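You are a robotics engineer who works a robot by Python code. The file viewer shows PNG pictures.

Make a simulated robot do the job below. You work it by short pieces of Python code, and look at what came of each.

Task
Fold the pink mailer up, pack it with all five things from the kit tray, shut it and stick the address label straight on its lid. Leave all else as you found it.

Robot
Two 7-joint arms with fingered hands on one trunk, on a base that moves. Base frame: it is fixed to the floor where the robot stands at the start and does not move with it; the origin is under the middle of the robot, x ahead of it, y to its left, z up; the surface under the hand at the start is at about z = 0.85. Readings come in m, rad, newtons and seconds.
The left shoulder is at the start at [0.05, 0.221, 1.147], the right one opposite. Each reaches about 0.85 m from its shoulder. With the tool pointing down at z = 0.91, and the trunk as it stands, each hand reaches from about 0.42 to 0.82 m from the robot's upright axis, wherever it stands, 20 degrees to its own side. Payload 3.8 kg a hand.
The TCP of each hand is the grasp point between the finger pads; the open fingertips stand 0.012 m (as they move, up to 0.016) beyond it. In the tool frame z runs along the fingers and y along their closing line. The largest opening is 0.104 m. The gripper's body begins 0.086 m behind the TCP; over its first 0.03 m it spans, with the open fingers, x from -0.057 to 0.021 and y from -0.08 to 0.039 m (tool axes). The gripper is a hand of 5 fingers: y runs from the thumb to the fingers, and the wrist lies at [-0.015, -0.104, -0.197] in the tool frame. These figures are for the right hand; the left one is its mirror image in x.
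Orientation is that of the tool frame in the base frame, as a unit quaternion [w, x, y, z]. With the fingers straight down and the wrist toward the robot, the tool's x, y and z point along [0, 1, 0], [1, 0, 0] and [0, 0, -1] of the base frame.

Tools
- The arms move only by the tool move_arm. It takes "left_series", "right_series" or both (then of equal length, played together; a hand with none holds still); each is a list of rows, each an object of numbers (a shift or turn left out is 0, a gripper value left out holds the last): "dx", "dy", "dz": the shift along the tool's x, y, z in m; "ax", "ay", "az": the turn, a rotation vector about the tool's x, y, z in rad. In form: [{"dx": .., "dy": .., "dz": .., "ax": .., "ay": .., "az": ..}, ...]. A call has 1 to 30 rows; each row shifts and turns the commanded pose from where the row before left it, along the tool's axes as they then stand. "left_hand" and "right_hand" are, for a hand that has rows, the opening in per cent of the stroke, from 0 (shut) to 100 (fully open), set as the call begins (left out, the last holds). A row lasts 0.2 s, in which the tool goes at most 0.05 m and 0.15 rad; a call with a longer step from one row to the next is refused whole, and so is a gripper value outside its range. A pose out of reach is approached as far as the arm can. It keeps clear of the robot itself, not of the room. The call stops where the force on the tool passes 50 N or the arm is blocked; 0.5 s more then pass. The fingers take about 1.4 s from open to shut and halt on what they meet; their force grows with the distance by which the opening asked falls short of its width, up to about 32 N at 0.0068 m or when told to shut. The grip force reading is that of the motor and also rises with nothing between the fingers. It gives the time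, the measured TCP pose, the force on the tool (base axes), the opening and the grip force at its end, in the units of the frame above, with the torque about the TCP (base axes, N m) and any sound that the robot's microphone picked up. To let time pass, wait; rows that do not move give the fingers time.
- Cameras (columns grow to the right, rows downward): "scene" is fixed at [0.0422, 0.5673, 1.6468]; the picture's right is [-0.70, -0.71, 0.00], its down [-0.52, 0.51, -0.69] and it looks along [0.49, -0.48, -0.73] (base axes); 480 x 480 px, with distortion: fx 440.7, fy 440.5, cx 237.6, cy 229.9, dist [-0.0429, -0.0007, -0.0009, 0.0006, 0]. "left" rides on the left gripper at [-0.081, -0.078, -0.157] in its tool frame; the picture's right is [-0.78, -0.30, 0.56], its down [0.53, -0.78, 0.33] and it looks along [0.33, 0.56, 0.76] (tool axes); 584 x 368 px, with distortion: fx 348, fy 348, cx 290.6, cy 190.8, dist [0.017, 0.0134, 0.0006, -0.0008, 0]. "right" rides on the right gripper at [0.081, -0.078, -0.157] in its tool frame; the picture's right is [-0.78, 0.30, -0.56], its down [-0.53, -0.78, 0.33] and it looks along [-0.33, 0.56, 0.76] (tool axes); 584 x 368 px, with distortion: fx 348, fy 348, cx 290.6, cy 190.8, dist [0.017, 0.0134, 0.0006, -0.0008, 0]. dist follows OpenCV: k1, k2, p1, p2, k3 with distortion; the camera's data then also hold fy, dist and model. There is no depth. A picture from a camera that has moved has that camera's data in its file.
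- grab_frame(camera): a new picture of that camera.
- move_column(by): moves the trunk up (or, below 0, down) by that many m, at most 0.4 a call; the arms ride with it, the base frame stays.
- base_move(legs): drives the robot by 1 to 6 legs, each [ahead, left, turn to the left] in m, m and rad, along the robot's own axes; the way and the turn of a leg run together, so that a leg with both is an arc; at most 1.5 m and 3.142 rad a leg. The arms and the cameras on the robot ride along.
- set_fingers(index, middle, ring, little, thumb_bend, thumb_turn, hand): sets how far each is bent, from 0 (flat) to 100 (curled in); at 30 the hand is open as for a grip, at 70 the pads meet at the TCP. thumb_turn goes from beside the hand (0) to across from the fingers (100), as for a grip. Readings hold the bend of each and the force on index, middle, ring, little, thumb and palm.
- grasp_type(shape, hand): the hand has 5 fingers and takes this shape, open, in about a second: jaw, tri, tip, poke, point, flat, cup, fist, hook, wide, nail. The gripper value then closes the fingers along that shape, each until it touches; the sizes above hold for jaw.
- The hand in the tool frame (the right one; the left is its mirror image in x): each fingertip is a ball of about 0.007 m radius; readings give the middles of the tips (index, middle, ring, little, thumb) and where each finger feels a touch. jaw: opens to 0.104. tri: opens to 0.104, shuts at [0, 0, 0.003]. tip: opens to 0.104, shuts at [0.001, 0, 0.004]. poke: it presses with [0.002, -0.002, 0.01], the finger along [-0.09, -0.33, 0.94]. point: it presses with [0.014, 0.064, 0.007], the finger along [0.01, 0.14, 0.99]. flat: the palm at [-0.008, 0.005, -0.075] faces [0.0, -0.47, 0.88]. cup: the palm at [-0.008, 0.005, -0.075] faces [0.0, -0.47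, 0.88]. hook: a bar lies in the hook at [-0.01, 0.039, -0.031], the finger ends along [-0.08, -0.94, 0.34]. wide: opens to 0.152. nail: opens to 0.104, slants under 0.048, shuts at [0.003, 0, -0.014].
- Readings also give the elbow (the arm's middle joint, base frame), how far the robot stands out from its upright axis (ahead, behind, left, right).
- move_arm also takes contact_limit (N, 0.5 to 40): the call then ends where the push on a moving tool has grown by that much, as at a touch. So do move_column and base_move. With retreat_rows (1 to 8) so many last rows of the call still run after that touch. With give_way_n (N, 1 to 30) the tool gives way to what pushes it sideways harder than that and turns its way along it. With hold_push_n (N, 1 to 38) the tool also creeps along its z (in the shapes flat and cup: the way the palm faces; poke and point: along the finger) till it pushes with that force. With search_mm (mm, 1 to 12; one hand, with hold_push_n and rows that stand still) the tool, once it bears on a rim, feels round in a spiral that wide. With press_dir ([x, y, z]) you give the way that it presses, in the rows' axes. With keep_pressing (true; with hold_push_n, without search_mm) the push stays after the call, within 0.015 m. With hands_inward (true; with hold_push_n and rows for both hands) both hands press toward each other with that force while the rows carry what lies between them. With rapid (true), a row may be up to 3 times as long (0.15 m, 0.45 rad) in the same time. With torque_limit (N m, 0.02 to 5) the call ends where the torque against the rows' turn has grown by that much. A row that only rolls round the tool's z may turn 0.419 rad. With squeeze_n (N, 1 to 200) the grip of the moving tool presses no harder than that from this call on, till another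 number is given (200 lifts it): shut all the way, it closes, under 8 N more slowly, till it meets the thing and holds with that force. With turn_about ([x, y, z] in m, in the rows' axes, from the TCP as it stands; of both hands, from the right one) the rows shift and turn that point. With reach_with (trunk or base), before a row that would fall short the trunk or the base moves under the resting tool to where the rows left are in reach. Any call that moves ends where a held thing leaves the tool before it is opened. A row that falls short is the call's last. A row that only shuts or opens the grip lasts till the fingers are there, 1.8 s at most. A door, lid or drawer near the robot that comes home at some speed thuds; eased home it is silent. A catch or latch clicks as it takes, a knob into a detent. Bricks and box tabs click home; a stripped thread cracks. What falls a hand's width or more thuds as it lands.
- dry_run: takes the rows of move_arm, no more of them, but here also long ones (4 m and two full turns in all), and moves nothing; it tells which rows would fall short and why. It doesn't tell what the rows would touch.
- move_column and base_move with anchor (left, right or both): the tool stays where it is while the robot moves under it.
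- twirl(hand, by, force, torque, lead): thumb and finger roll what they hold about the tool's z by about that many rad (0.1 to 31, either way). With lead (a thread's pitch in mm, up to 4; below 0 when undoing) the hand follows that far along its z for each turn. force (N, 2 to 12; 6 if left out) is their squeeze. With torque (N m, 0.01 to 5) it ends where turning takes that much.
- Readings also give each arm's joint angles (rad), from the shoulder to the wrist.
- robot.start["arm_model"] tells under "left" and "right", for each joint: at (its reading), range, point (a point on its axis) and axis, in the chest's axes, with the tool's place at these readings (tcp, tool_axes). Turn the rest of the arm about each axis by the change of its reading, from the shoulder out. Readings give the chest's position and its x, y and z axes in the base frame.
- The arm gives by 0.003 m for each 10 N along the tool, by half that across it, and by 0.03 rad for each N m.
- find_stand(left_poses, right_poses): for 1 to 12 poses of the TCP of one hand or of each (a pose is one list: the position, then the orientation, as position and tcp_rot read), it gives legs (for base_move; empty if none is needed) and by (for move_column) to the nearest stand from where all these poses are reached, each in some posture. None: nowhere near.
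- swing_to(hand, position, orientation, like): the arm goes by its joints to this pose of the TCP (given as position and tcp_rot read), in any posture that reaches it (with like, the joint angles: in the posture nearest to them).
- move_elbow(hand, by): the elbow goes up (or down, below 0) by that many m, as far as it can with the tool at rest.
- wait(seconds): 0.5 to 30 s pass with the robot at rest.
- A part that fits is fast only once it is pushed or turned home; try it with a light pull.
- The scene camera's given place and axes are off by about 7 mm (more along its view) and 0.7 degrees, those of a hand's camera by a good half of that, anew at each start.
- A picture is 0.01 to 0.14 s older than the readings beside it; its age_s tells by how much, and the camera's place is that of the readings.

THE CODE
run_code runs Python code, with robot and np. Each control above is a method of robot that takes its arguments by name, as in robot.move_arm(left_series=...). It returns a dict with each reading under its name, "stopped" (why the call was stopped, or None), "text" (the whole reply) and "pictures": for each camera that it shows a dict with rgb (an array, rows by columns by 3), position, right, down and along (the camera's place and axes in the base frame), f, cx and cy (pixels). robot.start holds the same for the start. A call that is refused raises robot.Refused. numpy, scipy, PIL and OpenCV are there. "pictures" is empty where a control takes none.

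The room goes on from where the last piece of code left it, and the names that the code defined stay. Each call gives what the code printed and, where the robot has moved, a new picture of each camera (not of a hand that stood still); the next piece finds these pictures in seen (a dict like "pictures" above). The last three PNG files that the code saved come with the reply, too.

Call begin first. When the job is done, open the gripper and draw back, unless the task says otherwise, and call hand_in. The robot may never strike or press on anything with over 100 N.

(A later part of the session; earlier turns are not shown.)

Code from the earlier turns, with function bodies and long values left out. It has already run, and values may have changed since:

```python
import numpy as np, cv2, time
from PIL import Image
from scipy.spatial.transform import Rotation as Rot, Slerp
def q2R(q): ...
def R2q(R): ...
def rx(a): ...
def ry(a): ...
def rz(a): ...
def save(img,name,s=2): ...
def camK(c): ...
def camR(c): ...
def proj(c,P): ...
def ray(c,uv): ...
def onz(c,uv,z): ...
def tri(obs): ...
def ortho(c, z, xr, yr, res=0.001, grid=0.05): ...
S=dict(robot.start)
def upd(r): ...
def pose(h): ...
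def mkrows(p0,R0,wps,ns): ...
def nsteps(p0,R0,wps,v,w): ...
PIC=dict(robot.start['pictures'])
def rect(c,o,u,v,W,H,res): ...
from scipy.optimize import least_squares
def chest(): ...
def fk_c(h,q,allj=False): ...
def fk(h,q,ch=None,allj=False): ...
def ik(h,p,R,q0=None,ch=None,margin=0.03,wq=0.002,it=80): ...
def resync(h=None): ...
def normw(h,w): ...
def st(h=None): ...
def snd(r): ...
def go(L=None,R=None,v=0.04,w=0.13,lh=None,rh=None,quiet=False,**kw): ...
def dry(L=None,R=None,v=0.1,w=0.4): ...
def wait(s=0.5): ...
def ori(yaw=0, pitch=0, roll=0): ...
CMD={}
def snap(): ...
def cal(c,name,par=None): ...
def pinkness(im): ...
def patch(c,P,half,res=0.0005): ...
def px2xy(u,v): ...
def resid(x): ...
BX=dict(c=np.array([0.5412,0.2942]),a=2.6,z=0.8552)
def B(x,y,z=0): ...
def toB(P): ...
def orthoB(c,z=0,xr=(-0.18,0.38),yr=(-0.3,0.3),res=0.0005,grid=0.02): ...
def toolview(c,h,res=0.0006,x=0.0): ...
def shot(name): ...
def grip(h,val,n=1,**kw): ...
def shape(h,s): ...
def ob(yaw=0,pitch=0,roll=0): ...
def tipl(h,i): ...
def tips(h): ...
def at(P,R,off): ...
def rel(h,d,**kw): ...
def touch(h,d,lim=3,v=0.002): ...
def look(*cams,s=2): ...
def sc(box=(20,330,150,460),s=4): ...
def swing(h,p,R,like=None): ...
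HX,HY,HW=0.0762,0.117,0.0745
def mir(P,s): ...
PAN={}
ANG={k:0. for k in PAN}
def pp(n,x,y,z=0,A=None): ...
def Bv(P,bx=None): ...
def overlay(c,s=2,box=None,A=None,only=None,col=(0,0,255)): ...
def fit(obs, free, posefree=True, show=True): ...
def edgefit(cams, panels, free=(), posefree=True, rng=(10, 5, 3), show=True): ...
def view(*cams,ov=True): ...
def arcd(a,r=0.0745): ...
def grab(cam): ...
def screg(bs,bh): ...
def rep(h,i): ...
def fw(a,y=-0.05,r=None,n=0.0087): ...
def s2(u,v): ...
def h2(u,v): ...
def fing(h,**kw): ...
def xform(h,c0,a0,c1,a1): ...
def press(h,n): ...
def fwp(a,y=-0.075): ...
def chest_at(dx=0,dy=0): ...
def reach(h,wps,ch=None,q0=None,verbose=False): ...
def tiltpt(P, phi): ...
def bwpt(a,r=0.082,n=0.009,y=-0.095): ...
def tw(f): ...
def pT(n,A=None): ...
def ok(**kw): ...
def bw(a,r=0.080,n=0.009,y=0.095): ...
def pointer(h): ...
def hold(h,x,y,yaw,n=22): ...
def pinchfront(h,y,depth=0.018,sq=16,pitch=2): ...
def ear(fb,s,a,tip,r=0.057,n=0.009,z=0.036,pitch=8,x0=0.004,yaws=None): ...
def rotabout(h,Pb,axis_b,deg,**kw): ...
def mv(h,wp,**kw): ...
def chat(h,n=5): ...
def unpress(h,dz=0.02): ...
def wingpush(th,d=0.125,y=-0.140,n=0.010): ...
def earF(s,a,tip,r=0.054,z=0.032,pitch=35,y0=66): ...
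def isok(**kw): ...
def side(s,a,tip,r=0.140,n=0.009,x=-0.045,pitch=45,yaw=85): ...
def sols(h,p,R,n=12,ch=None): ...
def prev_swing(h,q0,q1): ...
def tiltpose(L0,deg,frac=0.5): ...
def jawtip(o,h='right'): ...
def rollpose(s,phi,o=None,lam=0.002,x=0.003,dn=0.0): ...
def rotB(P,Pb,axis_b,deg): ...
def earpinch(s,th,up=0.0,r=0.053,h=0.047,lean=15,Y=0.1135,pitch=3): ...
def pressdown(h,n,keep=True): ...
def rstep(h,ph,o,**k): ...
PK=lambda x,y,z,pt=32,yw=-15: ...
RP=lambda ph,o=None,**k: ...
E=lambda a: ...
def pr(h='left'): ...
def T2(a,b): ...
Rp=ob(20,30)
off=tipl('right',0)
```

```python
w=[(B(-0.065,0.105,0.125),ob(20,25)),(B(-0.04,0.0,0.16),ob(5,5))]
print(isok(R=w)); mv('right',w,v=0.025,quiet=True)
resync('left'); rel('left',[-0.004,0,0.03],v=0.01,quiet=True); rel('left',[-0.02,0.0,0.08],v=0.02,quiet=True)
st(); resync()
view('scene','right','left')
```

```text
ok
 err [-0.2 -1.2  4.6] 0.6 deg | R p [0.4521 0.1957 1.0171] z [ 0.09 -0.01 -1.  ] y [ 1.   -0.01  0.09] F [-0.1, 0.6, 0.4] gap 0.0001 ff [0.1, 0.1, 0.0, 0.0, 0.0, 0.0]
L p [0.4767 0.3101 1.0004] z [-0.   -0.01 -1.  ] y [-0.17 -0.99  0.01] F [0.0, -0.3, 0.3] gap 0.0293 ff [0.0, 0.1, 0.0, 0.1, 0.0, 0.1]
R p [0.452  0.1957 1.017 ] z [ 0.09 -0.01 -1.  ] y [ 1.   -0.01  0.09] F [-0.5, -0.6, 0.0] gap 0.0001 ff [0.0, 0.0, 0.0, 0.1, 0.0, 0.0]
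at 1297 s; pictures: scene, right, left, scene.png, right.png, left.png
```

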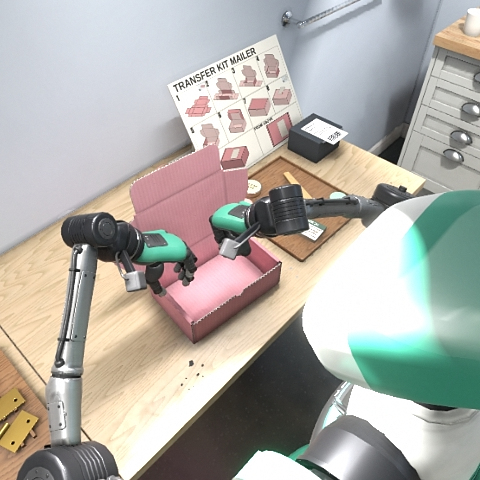

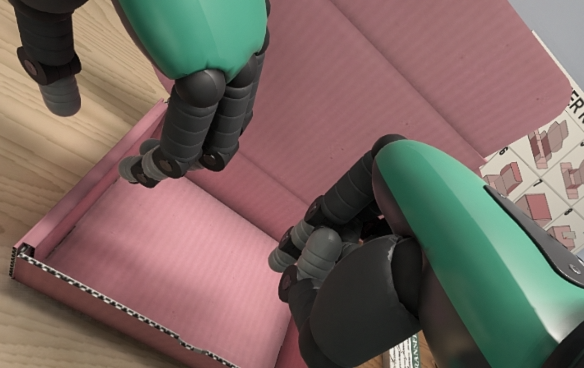

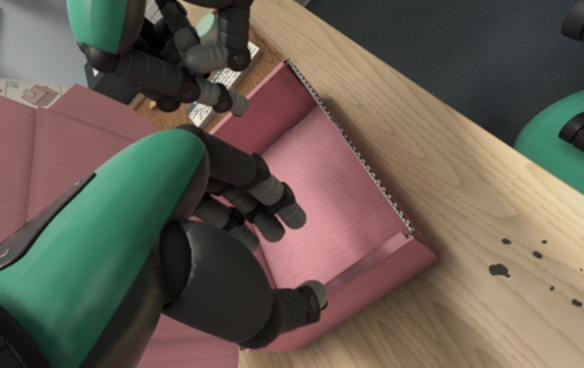

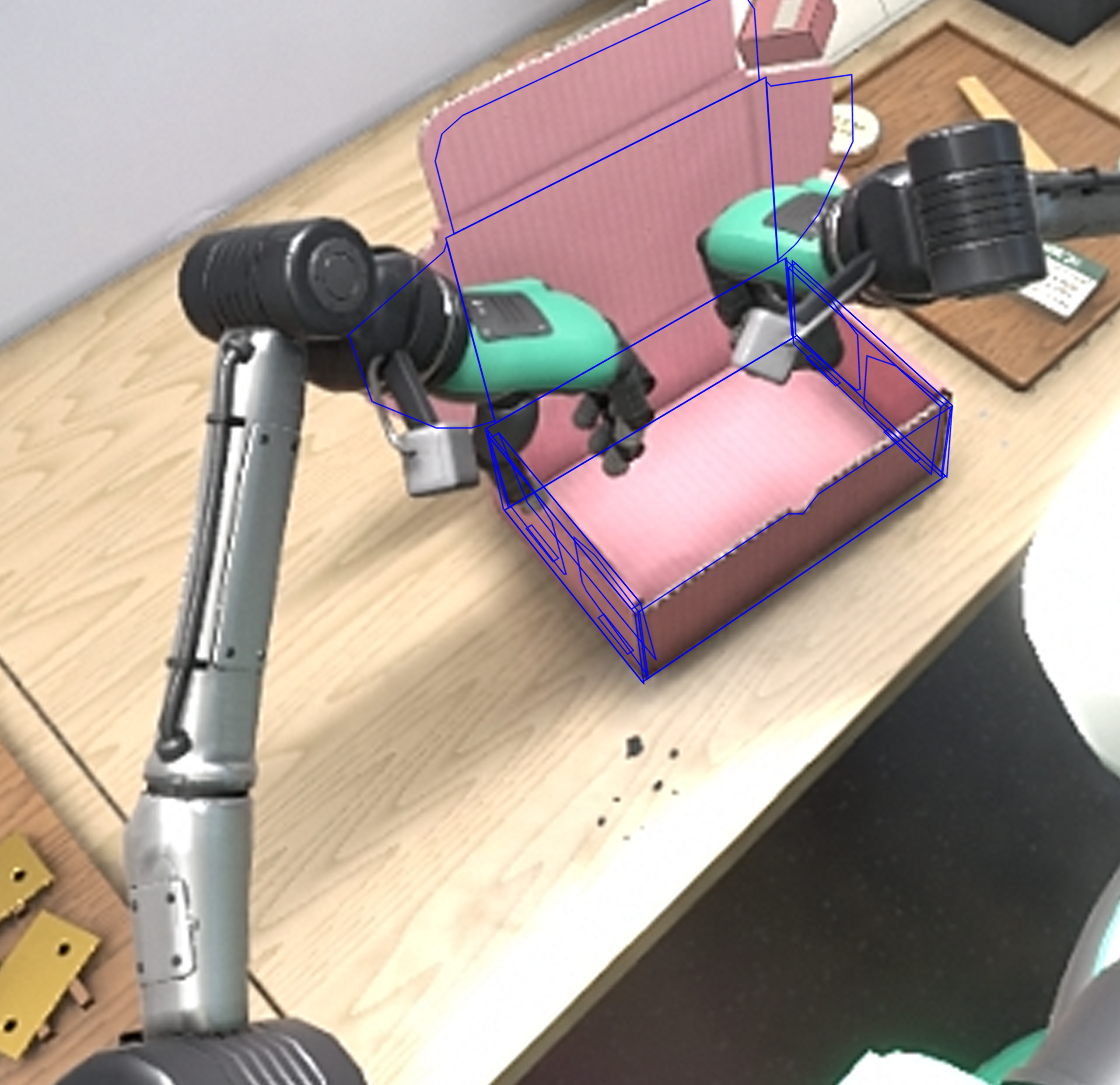

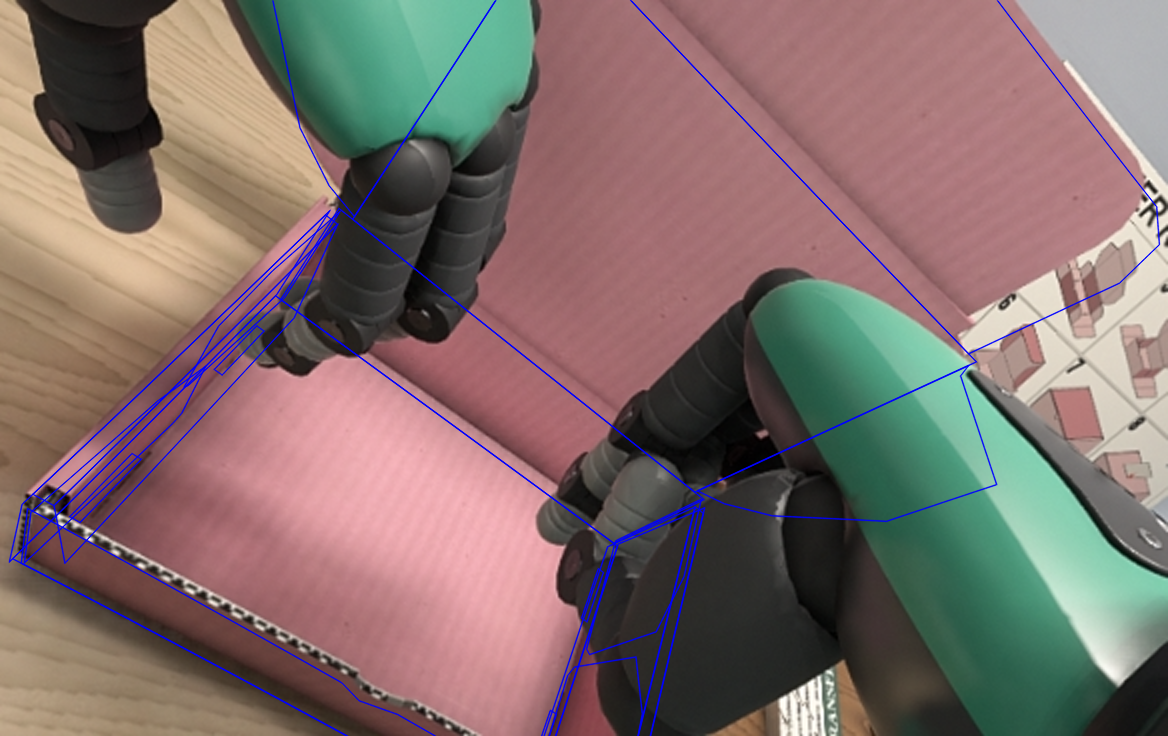

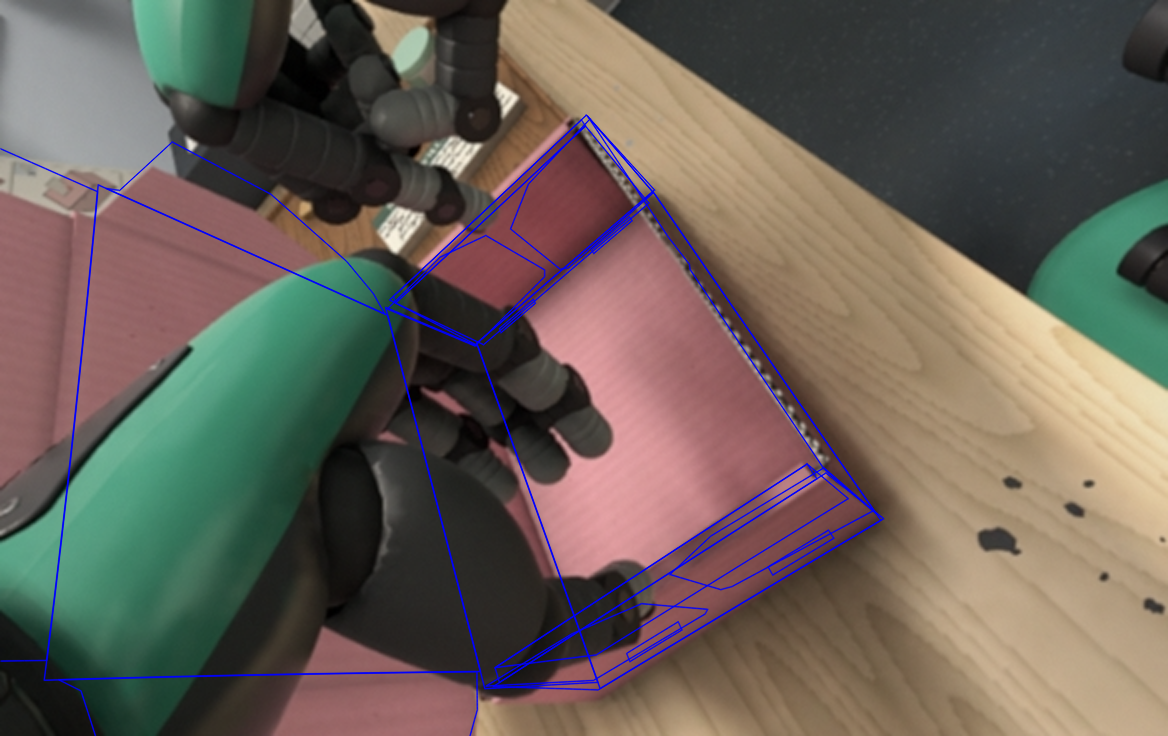

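```python
def fit6(obs,free,apply=True,tilt=True):
    def un(x):
        A=dict(ANG); A.update({k:x[6+i] for i,k in enumerate(free)})
        return A,dict(c=BX['c']+x[:2]*0.001,a=BX['a']+x[2],z=BX['z']+x[3]*0.001),rx(x[4])@ry(x[5])
    def f(x):
        A,bx,T=un(x)
        return np.r_[np.ravel([proj(c,Bv(T@pp(n,a,b,0,A),bx))[0]-np.array([u,v]) for c,n,a,b,u,v in obs]),x[:4]*0.01,x[4:6]*(0.05 if tilt else 100)]
    s=least_squares(f,np.r_[np.zeros(6),[ANG[k] for k in free]].astype(float))
    A,bx,T=un(s.x)
    print(bx,'tilt',s.x[4:6].round(1),{k:round(A[k],1) for k in free},'res',np.linalg.norm(s.fun[:-6].reshape(-1,2),axis=1).round(1))
    if apply: ANG.update(A); BX.update(bx)
c=PIC['scene']; cr=PIC['right']; cl=PIC['left']
obs=[(cr,'front',-.151,.114,*h2(28,499)),(cr,'base',-HX,HY,*h2(22,557)),(cr,'lid',.300,-.107,*h2(968,325)),
(cl,'front',-.151,-.114,*h2(580,122)),(cl,'front',-.151,.114,*h2(829,458)),(cl,'sL',-.0775,HY,*h2(873,515)),(cl,'lid',.300,-.107,*h2(78,213)),(cl,'back',.150,.114,*h2(484,697)),
(c,'front',-.151,.114,*s2(641,605)),(c,'front',-.151,-.114,*s2(947,394)),(c,'base',-HX,HY,*s2(645,675)),(c,'base',-HX,-HY,*s2(942,467)),(c,'lid',.300,-.107,*s2(742,66)),(c,'lid',.300,.107,*s2(440,228))]
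print(ANG)
fit6(obs,['front','back','lid'],apply=False)
fit6(obs,['front','back','lid'],tilt=False)
ANG.update(sL=90,tL=90,iL=90)
view('scene','right','left')
```

```text
{'base': 0, 'front': np.float64(88.86146158906192), 'back': np.float64(84.72090788846079), 'lid': 2, 'tuck': 0.0, 'efL': np.float64(92.5803338387022), 'ebL': 88, 'wL': 0.0, 'sL': 91, 'tL': 87.0, 'iL': 87.0, 'efR': np.float64(92.35262017296999), 'ebR': 90, 'wR': 0.0, 'sR': np.float64(91.87032947092081), 'tR': 89, 'iR': 90}
{'c': array([0.4968, 0.1934]), 'a': np.float64(-4.550779119824971), 'z': np.float64(0.8543428535351923)} tilt [0.  0.7] {'front': np.float64(86.3), 'back': np.float64(86.4), 'lid': np.float64(-2.7)} res [5.  2.3 1.7 2.8 4.7 2.2 0.9 0.1 1.3 0.8 1.2 1.3 0.6 3. ]
{'c': array([0.4971, 0.1934]), 'a': np.float64(-4.4924390229010704), 'z': np.float64(0.8538735172763556)} tilt [0. 0.] {'front': np.float64(87.0), 'back': np.float64(86.2), 'lid': np.float64(-3.2)} res [5.6 1.9 1.6 1.8 4.8 2.5 1.3 0.3 1.6 1.1 1.2 1.3 0.7 3. ]
at 1297 s; pictures: scene.png, right.png, left.png
```

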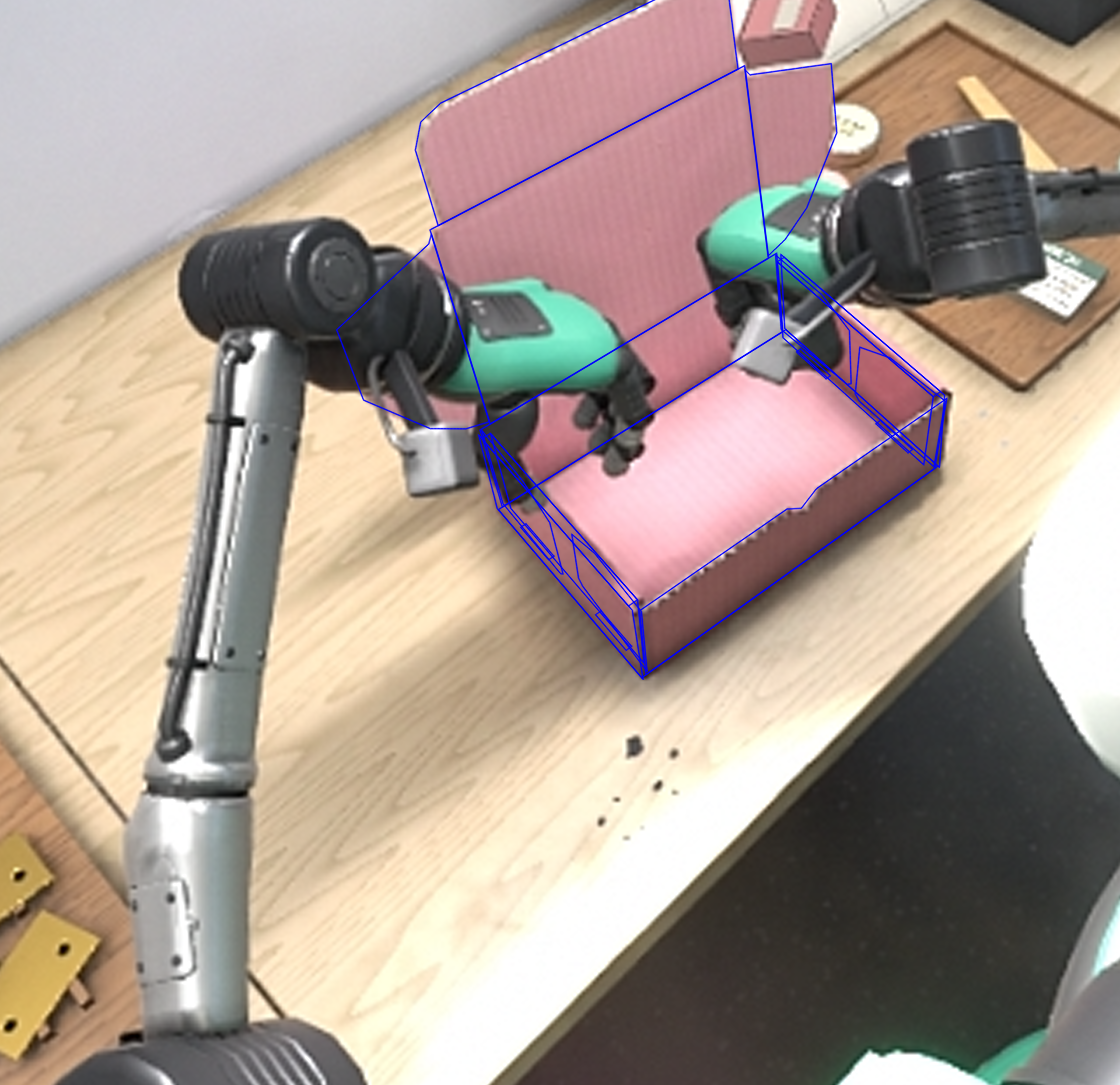

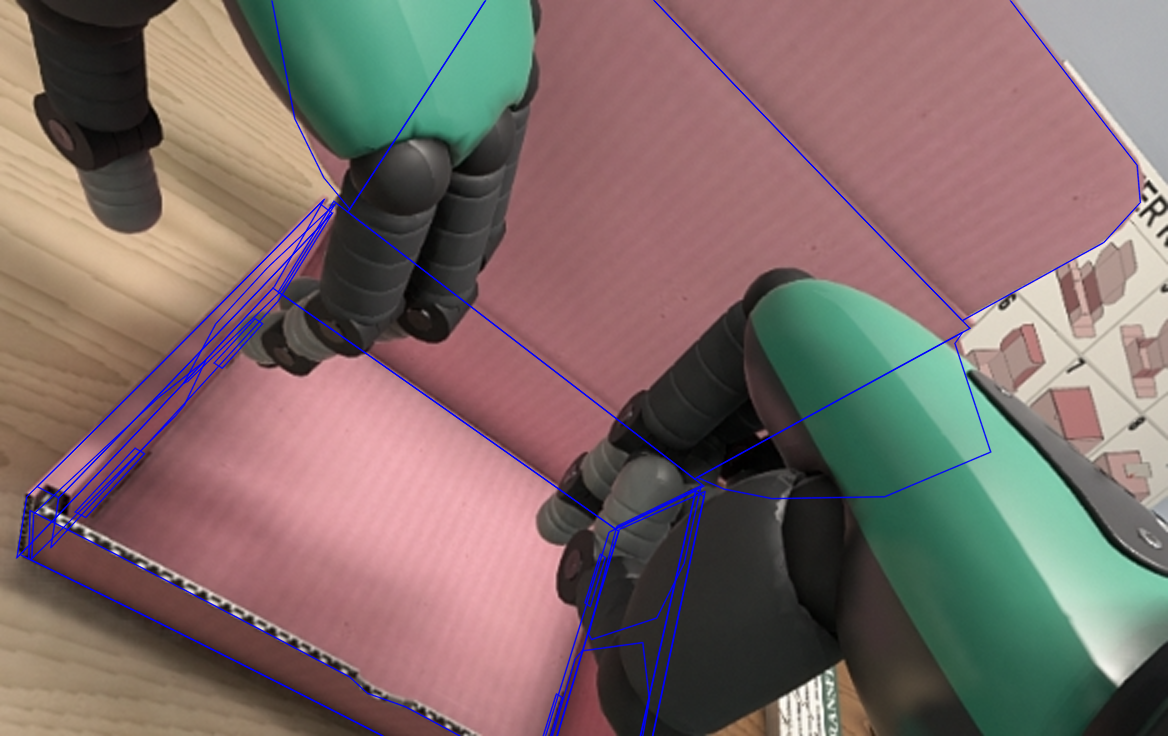

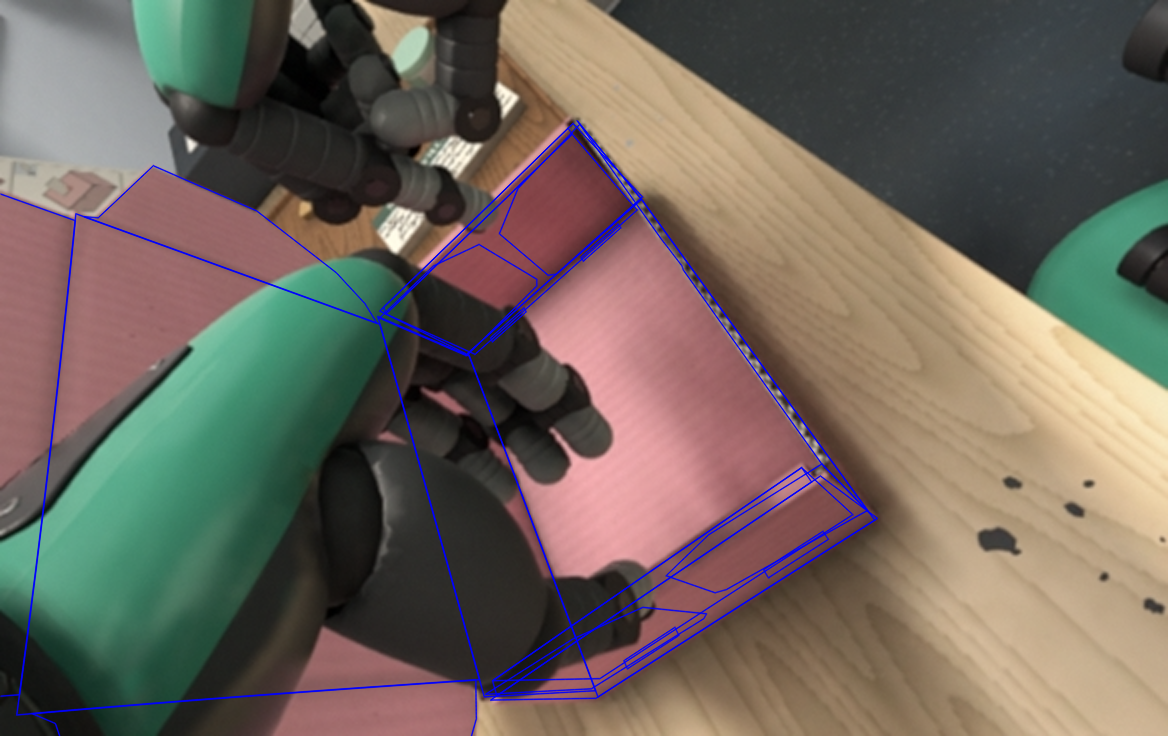

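```python
wl=[(np.array([0.45,0.36,1.05]),ori(-80,0)),(np.array([0.42,0.38,1.06]),ori(-60,0))]
print(isok(L=wl))
wr=[(np.array([0.45,0.05,1.04]),ori(0,0)),(np.array([0.50,-0.18,1.06]),ori(0,0))]
print(isok(R=wr))
go(R=wr,v=0.04,quiet=True); go(L=wl,v=0.03,quiet=True)
shape('right','jaw'); grip('left',30,1,squeeze_n=200)
wait(0.6); st()
V1=view('right','scene','left',ov=False)
```

```text
ok
ok
 err [-2.8 -0.5 -5. ] 0.5 deg | R p [ 0.4972 -0.1805  1.055 ] z [ 0.    0.01 -1.  ] y [ 1.   -0.01 -0.  ] F [0.1, 0.1, 0.6] gap 0.0001 ff [0.1, 0.1, 0.0, 0.1, 0.1, 0.0]
L p [0.4202 0.3795 1.0582] z [ 0. -0. -1.] y [ 0.5  -0.87  0.  ] F [0.3, -0.1, 0.4] gap 0.0293 ff [0.1, 0.0, 0.1, 0.0, 0.1, 0.1]
R p [ 0.4973 -0.1806  1.0548] z [ 0.  0. -1.] y [ 1.   -0.01  0.  ] F [-0.8, 0.7, -0.6] gap 0.0964 ff [0.0, 0.0, 0.0, 0.0, 0.1, 0.2]
at 1305 s; pictures: scene, right, left, right.png, scene.png, left.png
```

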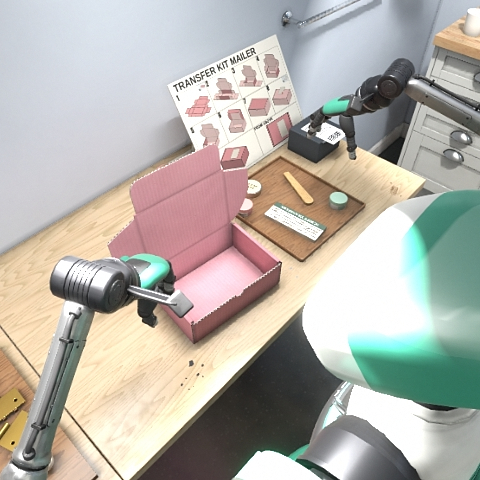

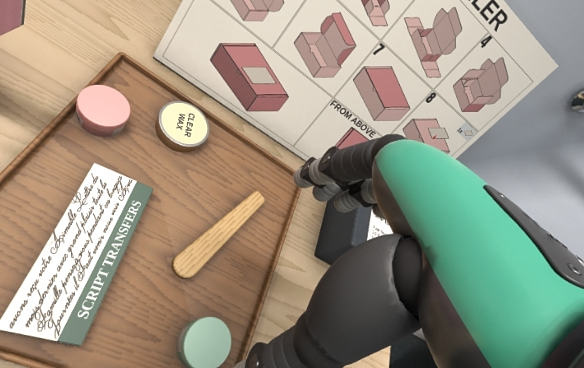

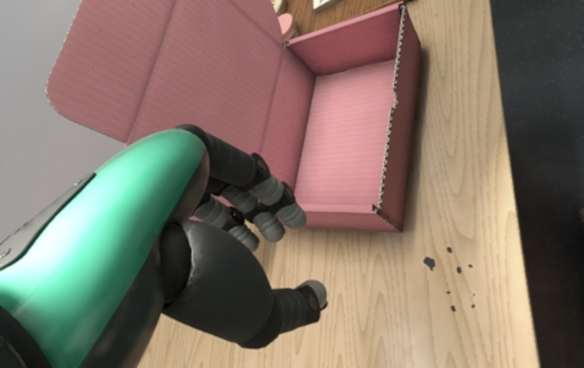

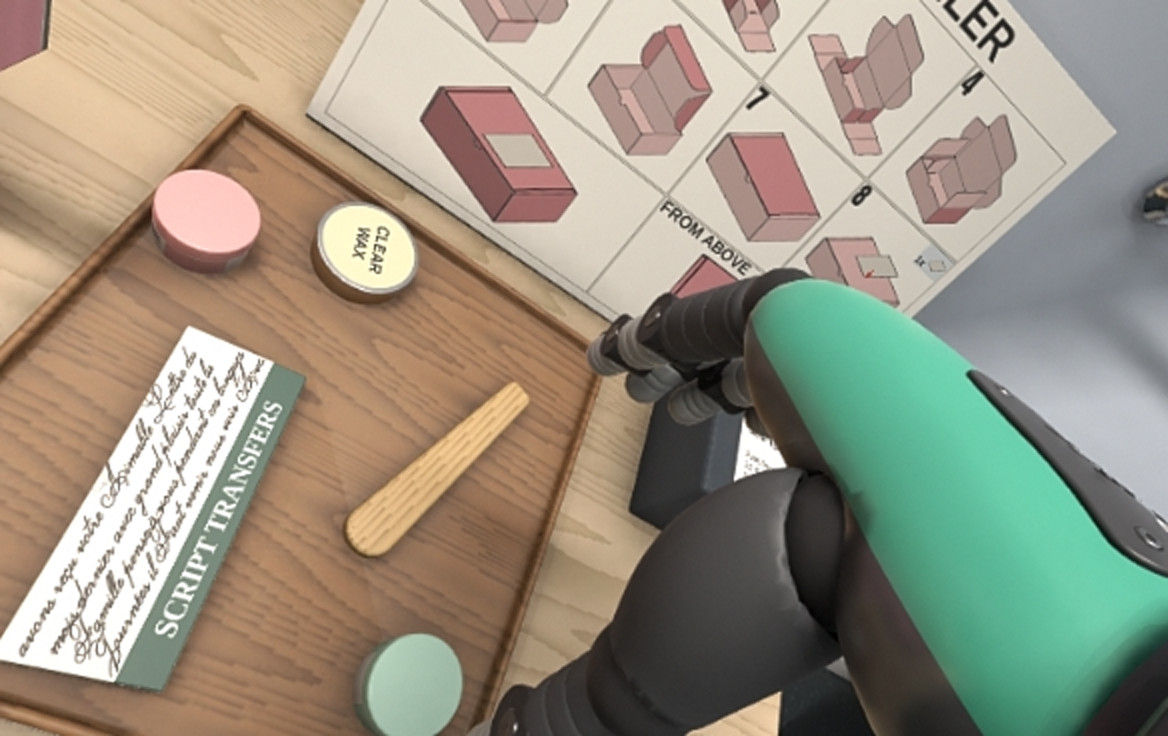

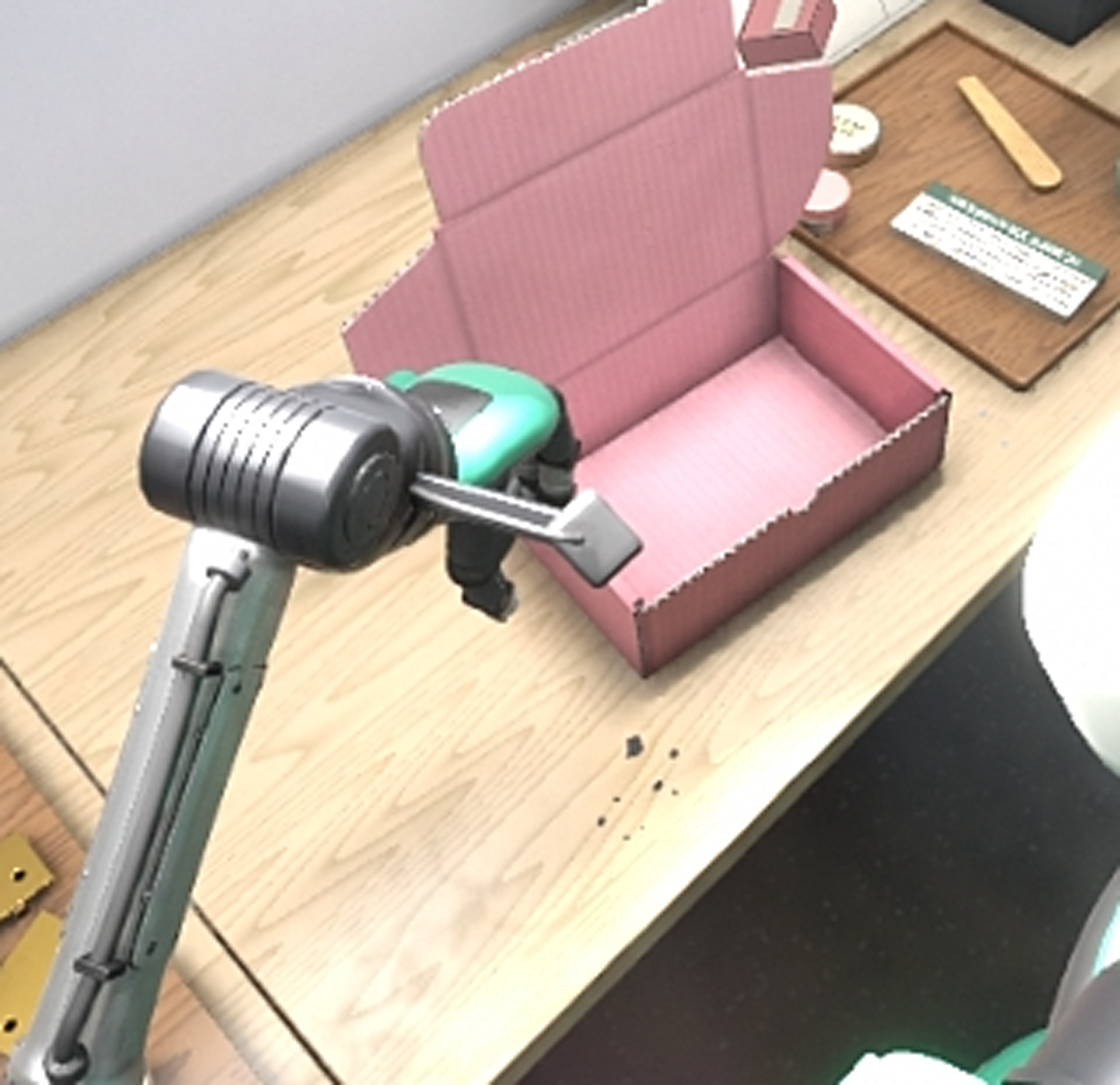

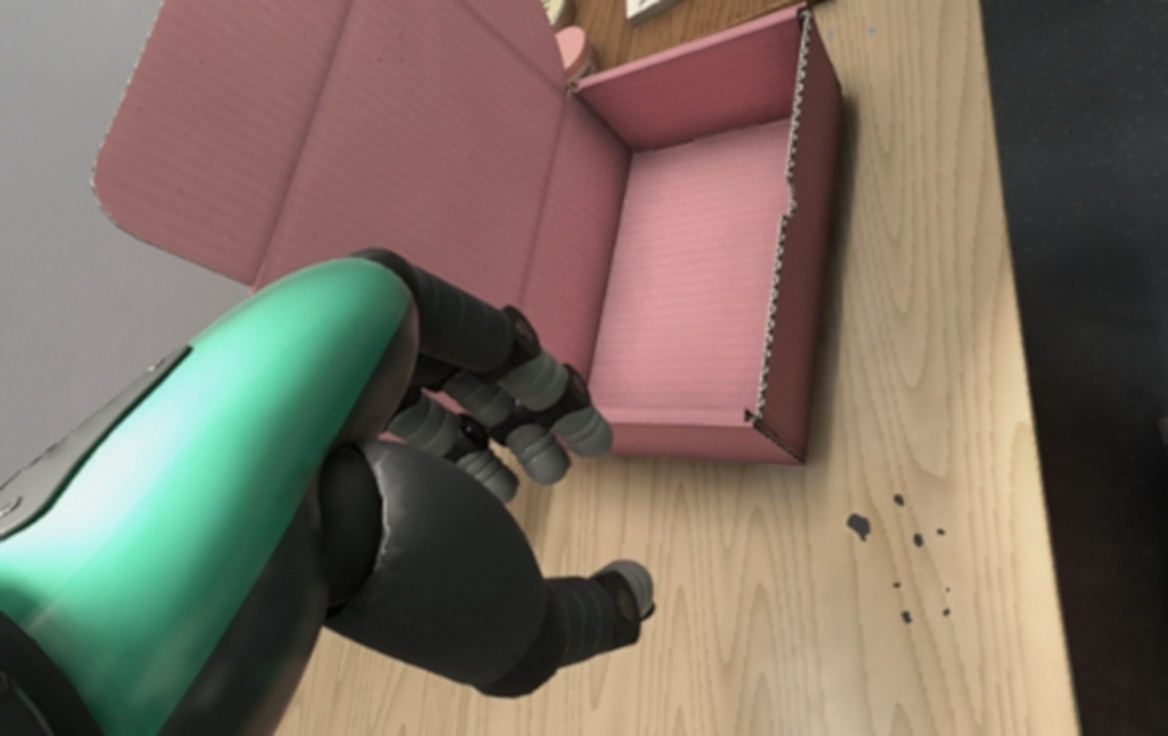

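```python
w=[(np.array([0.56,-0.19,0.99]),ori(45,10))]
print(isok(R=w)); go(R=w,v=0.03,quiet=True); wait(0.6); st('right')
V2=view('right',ov=False)
c=grab('scene'); V2['scene']=c; save(c['rgb'][100:280,220:400],'sc.png',6)
```

```text
ok
 err [-3.7  0.3 -3.4] 0.3 deg | R p [ 0.5563 -0.1897  0.9866] z [ 0.13  0.12 -0.98] y [0.7  0.69 0.18] F [0.1, -0.1, 0.1] gap 0.0964 ff [0.0, 0.0, 0.1, 0.0, 0.1, 0.0]
R p [ 0.5563 -0.1898  0.9865] z [ 0.13  0.12 -0.98] y [0.7  0.69 0.18] F [0.0, 1.2, -0.2] gap 0.0964 ff [0.0, 0.0, 0.1, 0.0, 0.1, 0.0]
at 1311 s; pictures: scene, right, right.png, sc.png
```

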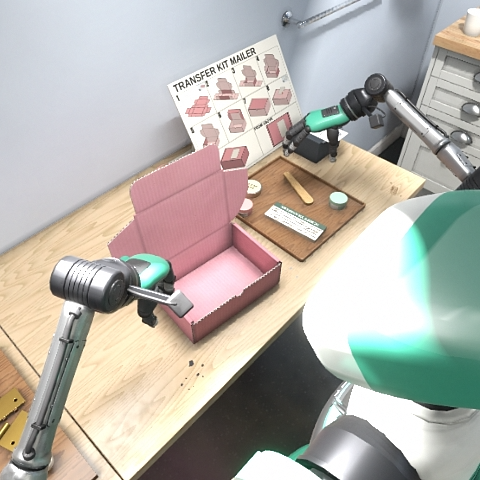

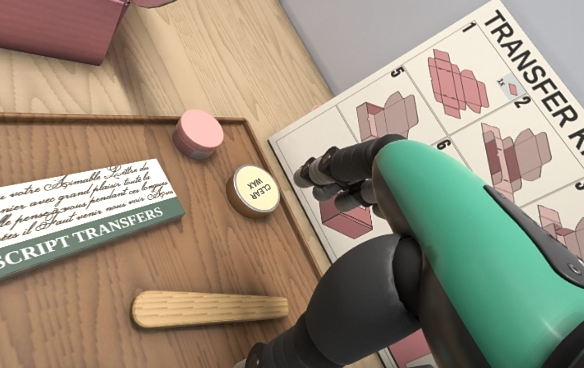

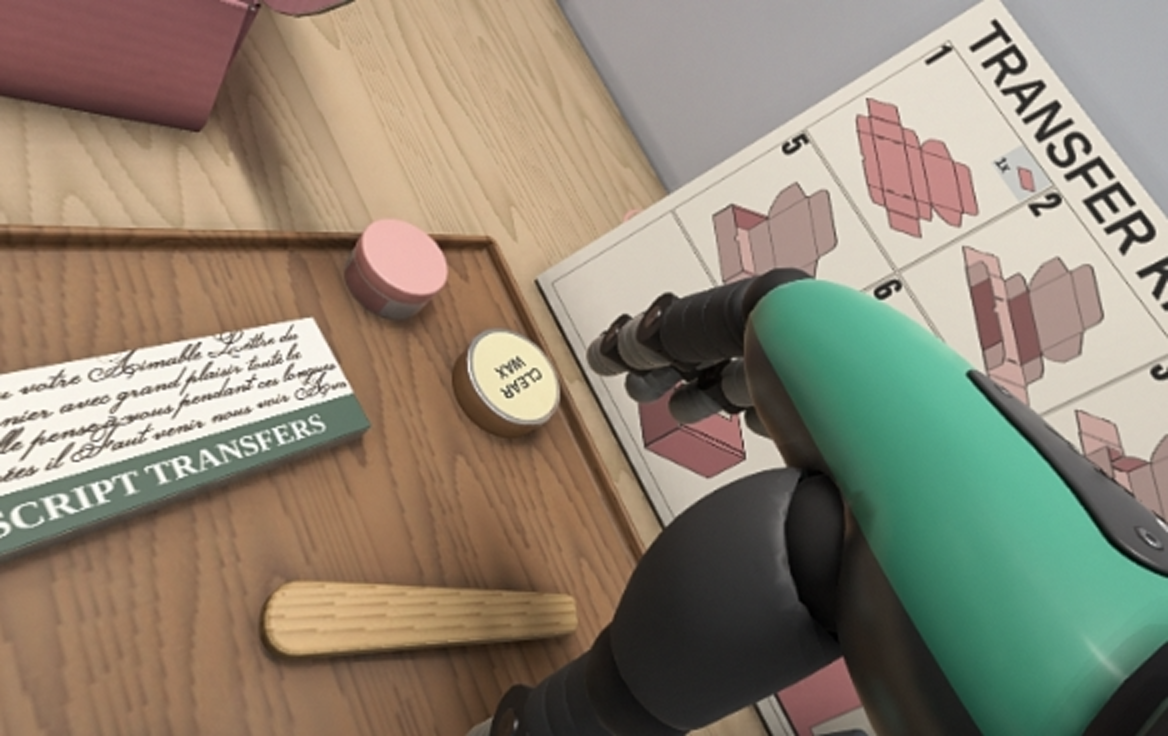

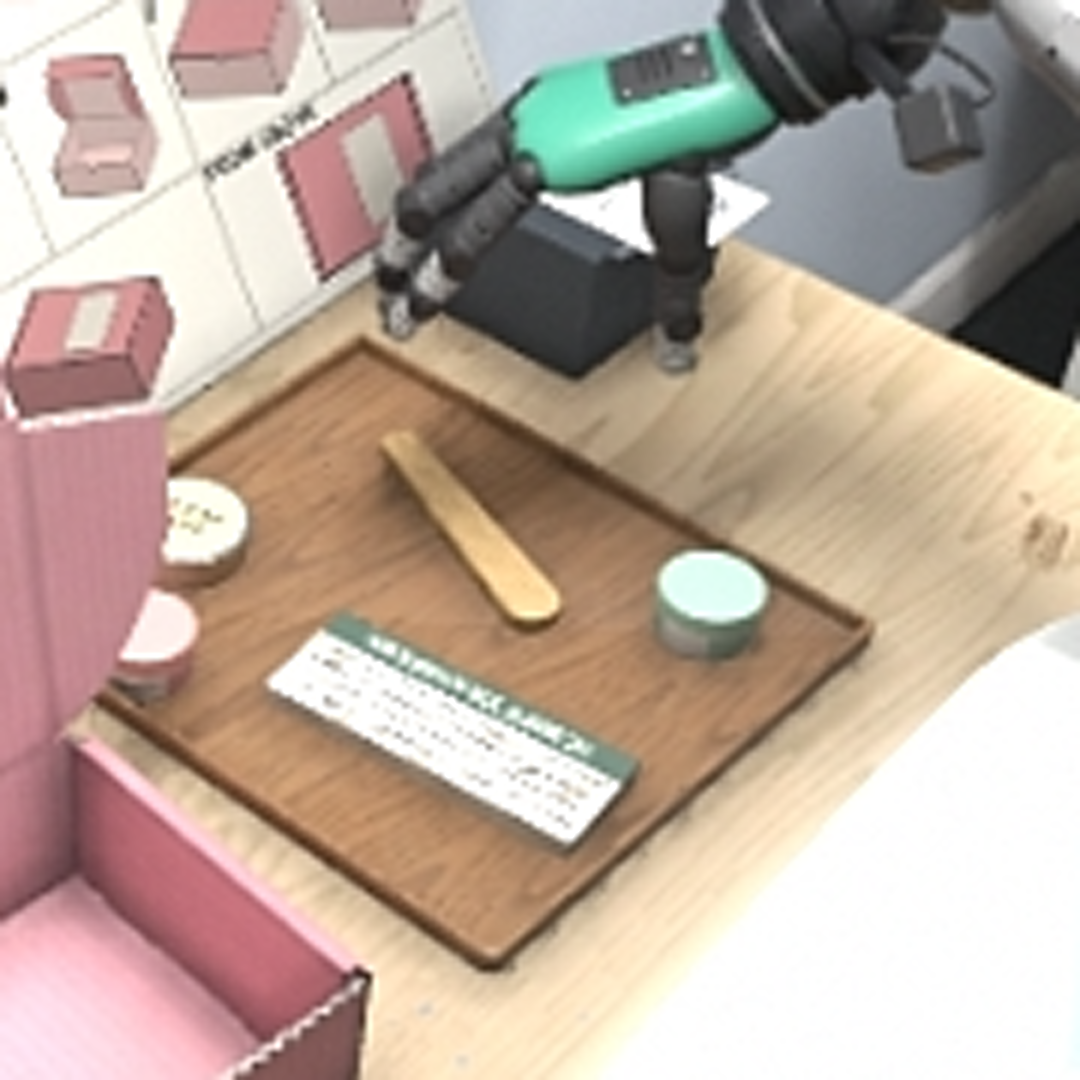

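```python
a=V1['right']; b=V2['right']; s=V2['scene']
def s6(u,v): return ((u+0.5)/6-0.5+220,(v+0.5)/6-0.5+100)
def TT(n,A=None,Bb=None,Sx=None):
    o=[]
    if A: o.append((a,h2(*A)))
    if Bb: o.append((b,h2(*Bb)))
    if Sx: o.append((s,s6(*Sx)))
    P,e=tri(o); print(n,P,np.round(e,1)); return P
p1=TT('pack far-left',(188,326),(312,317),(266,686))
p2=TT('pack far-right',(305,376),(370,426),(340,611))
p3=TT('pack near-right',(162,690),None,(637,767))
p4=TT('pack near-left',(-3,658),None,(567,845))
TT('pink',(207,211),(402,258))
TT('wax',(368,247),(513,376),(195,522))
TT('green',(414,686),None,(713,586))
TT('stick far',(521,390),(575,610),(397,437))
TT('stick near',(357,549),(266,615),(548,619))
TT('tray far-left',(243,105),(494,238))
TT('tray far-right',(611,366),None,(361,338))
print(np.linalg.norm(p1-p2),np.linalg.norm(p2-p3),np.linalg.norm(p3-p4),np.linalg.norm(p4-p1))
save(np.hstack([ortho(a,0.862,(0.39,0.74),(-0.30,0.03),0.0005,0.05),ortho(b,0.862,(0.39,0.74),(-0.30,0.03),0.0005,0.05)]),'o.png',1)
```

```text
pack far-left [ 0.5771 -0.0477  0.865 ] [1.2 1.5 0.4]
pack far-right [ 0.5852 -0.1045  0.8647] [1.  0.7 0.2]
pack near-right [ 0.4373 -0.1256  0.8605] [1.9 0.6]
pack near-left [ 0.4295 -0.0699  0.8617] [2.3 0.7]
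pink [ 0.6267 -0.0253  0.8811] [0.2 0.2]
wax [ 0.6671 -0.0953  0.8735] [0.8 1.5 0.9]
green [ 0.472  -0.219   0.8795] [1.3 0.4]
stick far [ 0.6509 -0.2159  0.8621] [0.9 2.3 0.7]
stick near [ 0.5201 -0.168   0.8628] [2.6 2.9 0.4]
tray far-left [ 0.7067 -0.001   0.8674] [0.9 0.8]
tray far-right [ 0.7303 -0.2842  0.8367] [1.  0.5]
0.057346221779628836 0.14954771959196417 0.05628580806571199 0.14925201733822868
at 1311 s; pictures: o.png
```

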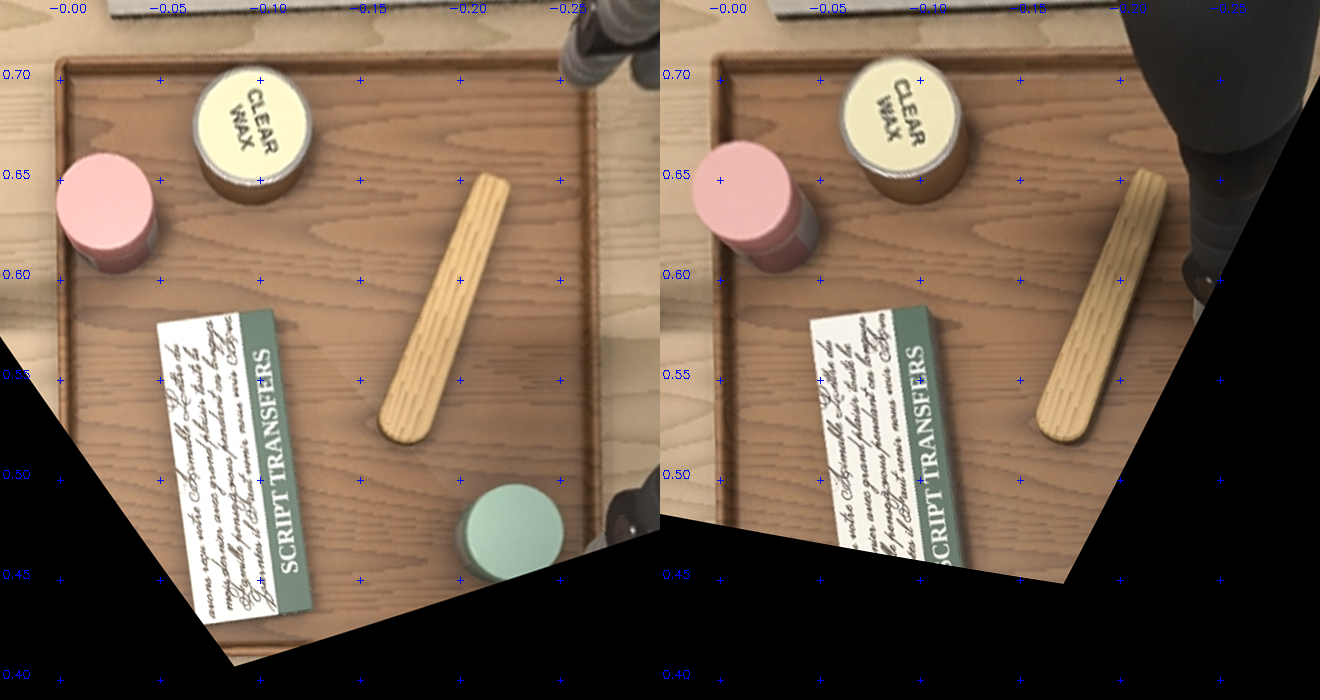

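```python
from scipy.spatial import cKDTree
from matplotlib.path import Path as MPath
```

```text
Traceback (most recent call last):
  File "code172", line 2, in <module>
    from matplotlib.path import Path as MPath
ModuleNotFoundError: No module named 'matplotlib'
at 1311 s; pictures: none, as the robot has not moved
```

```python
from scipy.spatial import cKDTree
def panelpts(n,step=0.005,A=None):
    o=np.array(PAN[n][3],np.float32); lo,hi=o.min(0),o.max(0)
    G=[(x,y) for x in np.linspace(lo[0],hi[0],int((hi[0]-lo[0])/step)+2) for y in np.linspace(lo[1],hi[1],int((hi[1]-lo[1])/step)+2)]
    G=[g for g in G if cv2.pointPolygonTest((o*1000).reshape(-1,1,2),(float(g[0]*1000),float(g[1]*1000)),True)>=-0.3]
    R,t=pT(n,A); return np.c_[np.array(G),np.zeros(len(G))]@R.T+t
def handsph(h,o):
    # spheres (x,y,z,r,name) of the right hand at opening o (0..1), jaw-like
    L=[]; g=0.007+0.052*o
    def seg(a,b,r,n,k=5):
        for t in np.linspace(0,1,k): L.append((*(np.array(a)*(1-t)+np.array(b)*t),r,n))
    for x,x0,dz in ((0.006,0.012,0),(-0.011,-0.008,0),(-0.028,-0.028,-0.004),(-0.043,-0.047,-0.018)):
        mid=(x*0.5+x0*0.5,0.036+0.028*o,-0.022-0.012*o+dz)
        seg((x,g,0.005+dz),mid,0.008,'fing'); seg(mid,(x0,0.028,-0.072+dz*0.3),0.011,'fing')
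    seg((0,-g,0.004),(0.002,-0.028-0.03*o,-0.03),0.009,'thumb'); seg((0.002,-0.028-0.03*o,-0.035),(0.002,-0.035,-0.075),0.016,'thumb')
    for x in (0.006,-0.017,-0.04): seg((x,0.022,-0.08),(x*0.6-0.006,-0.05,-0.125),0.018,'palm',6)
    seg((-0.015,-0.06,-0.135),(-0.015,-0.085,-0.17),0.034,'cuff',3); L.append((-0.015,-0.104,-0.197,0.052,'wrist')); L.append((0.083,-0.082,-0.165,0.022,'cam'))
    seg((0.075,-0.082,-0.165),(0.0,-0.08,-0.16),0.008,'cam')
    P=np.array([l[:3] for l in L]); 
    if h=='left': P[:,0]*=-1
    return P,np.array([l[3] for l in L]),[l[4] for l in L]
def boxpts(lo,hi,st=0.01):
    return np.array([(x,y,z) for x in np.arange(lo[0],hi[0]+1e-6,st) for y in np.arange(lo[1],hi[1]+1e-6,st) for z in np.arange(lo[2],hi[2]+1e-6,st)])
OBS={'disp':boxpts((0.60,-0.43,0.85),(0.73,-0.30,0.93)),'card':np.array([(0.728+0.3*(z-0.85)+0.044*(-0.02-y),y,z) for y in np.arange(-0.43,-0.015,0.01) for z in np.arange(0.85,1.14,0.01)])}
def clear(h,wps,o=0.6,start=None,panels=None,n=8,A=None,show=True):
    P,r,nm=handsph(h,o); names=panels or [k for k in PAN if k!='base' and k[0]!='e']
    T={k:cKDTree(Bv(panelpts(k,A=A))) for k in names}; T.update({k:cKDTree(v) for k,v in OBS.items()})
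    p0,R0=start or CMD[h]; out=[]
    if isinstance(wps,tuple): wps=[wps]
    for j,(p1,R1) in enumerate(wps):
        rv=Rot.from_matrix(R0.T@R1).as_rotvec(); best=(9,)
        for t in np.linspace(0,1,n+1)[1:]:
            Q=p0+(p1-p0)*t+P@(R0@Rot.from_rotvec(rv*t).as_matrix()).T
            for k,tr in T.items():
                d=tr.query(Q)[0]-r; i=d.argmin()
                if d[i]<best[0]: best=(d[i],k,nm[i],t)
        out.append(best); p0,R0=np.array(p1),R1
        if show: print('  leg',j,'clear %.0f mm'%(best[0]*1000),best[1:])
    return min(b[0] for b in out)
Rk=ori(98.4,0); pk=np.array([0.507,-0.087,0.868])
w=[(pk+[0,-0.02,0.08],Rk),(pk,Rk),(pk+[0,-0.01,0.11],Rk),(np.array([0.47,0.0,0.985]),ori(45,0)),(B(0.0,-0.02,0.125),ob(0,0)),(B(0.01,0,0.10),ob(0,0)),(B(0.012,0,0.017),ob(0,0))]
print(isok(R=w)); clear('right',w,0.7)
```

```text
ok
  leg 0 clear 56 mm ('wR', 'fing', np.float64(1.0))
  leg 1 clear 55 mm ('wR', 'fing', np.float64(0.125))
  leg 2 clear 45 mm ('wR', 'fing', np.float64(0.75))
  leg 3 clear 23 mm ('wR', 'fing', np.float64(0.75))
  leg 4 clear 19 mm ('wR', 'fing', np.float64(0.5))
  leg 5 clear 11 mm ('lid', 'fing', np.float64(1.0))
  leg 6 clear 1 mm ('back', 'fing', np.float64(1.0))
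at 1313 s; pictures: scene
```

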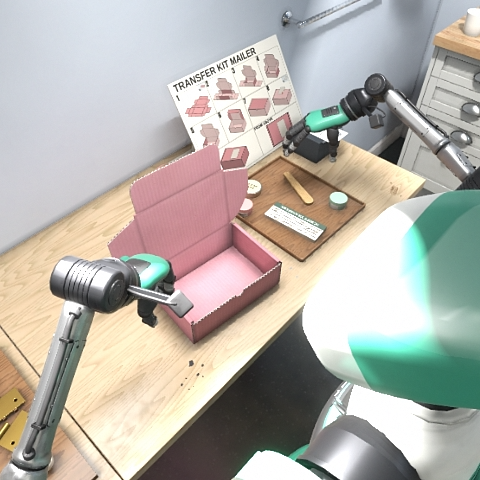

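```python
resync('right')
go(R=[(pk+[0,-0.02,0.08],Rk),(pk+[0,0,0.025],Rk)],rh=74,v=0.03,quiet=True); wait(0.6); st('right')
def tipsW(h):
    p,R=pose(h); return p+np.array(S[h+'_fingertips'])@R.T
print(tipsW('right'),S['right_fingertips'])
c=grab('right')
def draw(c,polys,name,s=2,col=(0,0,255)):
    im=cv2.resize(c['rgb'],None,fx=s,fy=s,interpolation=cv2.INTER_CUBIC)
    for P in polys:
        P=np.array(P); Q=np.vstack([np.linspace(P[i],P[(i+1)%len(P)],6) for i in range(len(P))]); uv=(proj(c,Q)+0.5)*s-0.5
        for a_,b_ in zip(uv[:-1],uv[1:]):
            if np.abs(a_).max()<3000 and np.abs(b_).max()<3000: cv2.line(im,tuple(int(k) for k in (a_*16)),tuple(int(k) for k in (b_*16)),col,1,cv2.LINE_AA,4)
    Image.fromarray(im).save(name)
def circ(P,r): return [np.array(P)+r*np.array([np.cos(t),np.sin(t),0]) for t in np.linspace(0,2*np.pi,16,endpoint=False)]
draw(c,[[p1,p2,p3,p4],circ([0.6267,-0.0253,0.881],0.023),circ([0.6671,-0.0953,0.8735],0.0285)],'right.png')
```

```text
R p [ 0.5079 -0.0867  0.8928] z [ 0.  0. -1.] y [-0.14  0.99  0.  ] F [0.0, 0.5, -0.5] gap 0.0767 ff [0.0, 0.1, 0.0, 0.0, 0.1, 0.0]
[[ 0.4961 -0.0419  0.8888]
 [ 0.5126 -0.0407  0.8887]
 [ 0.5281 -0.0371  0.8926]
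 [ 0.544  -0.0326  0.9067]
 [ 0.5143 -0.1323  0.8893]] [[0.0053, 0.046, 0.004], [-0.0112, 0.0449, 0.0041], [-0.027, 0.0462, 0.0002], [-0.0434, 0.0484, -0.0139], [0.0001, -0.0461, 0.0035]]
at 1318 s; pictures: scene, right, right.png
```

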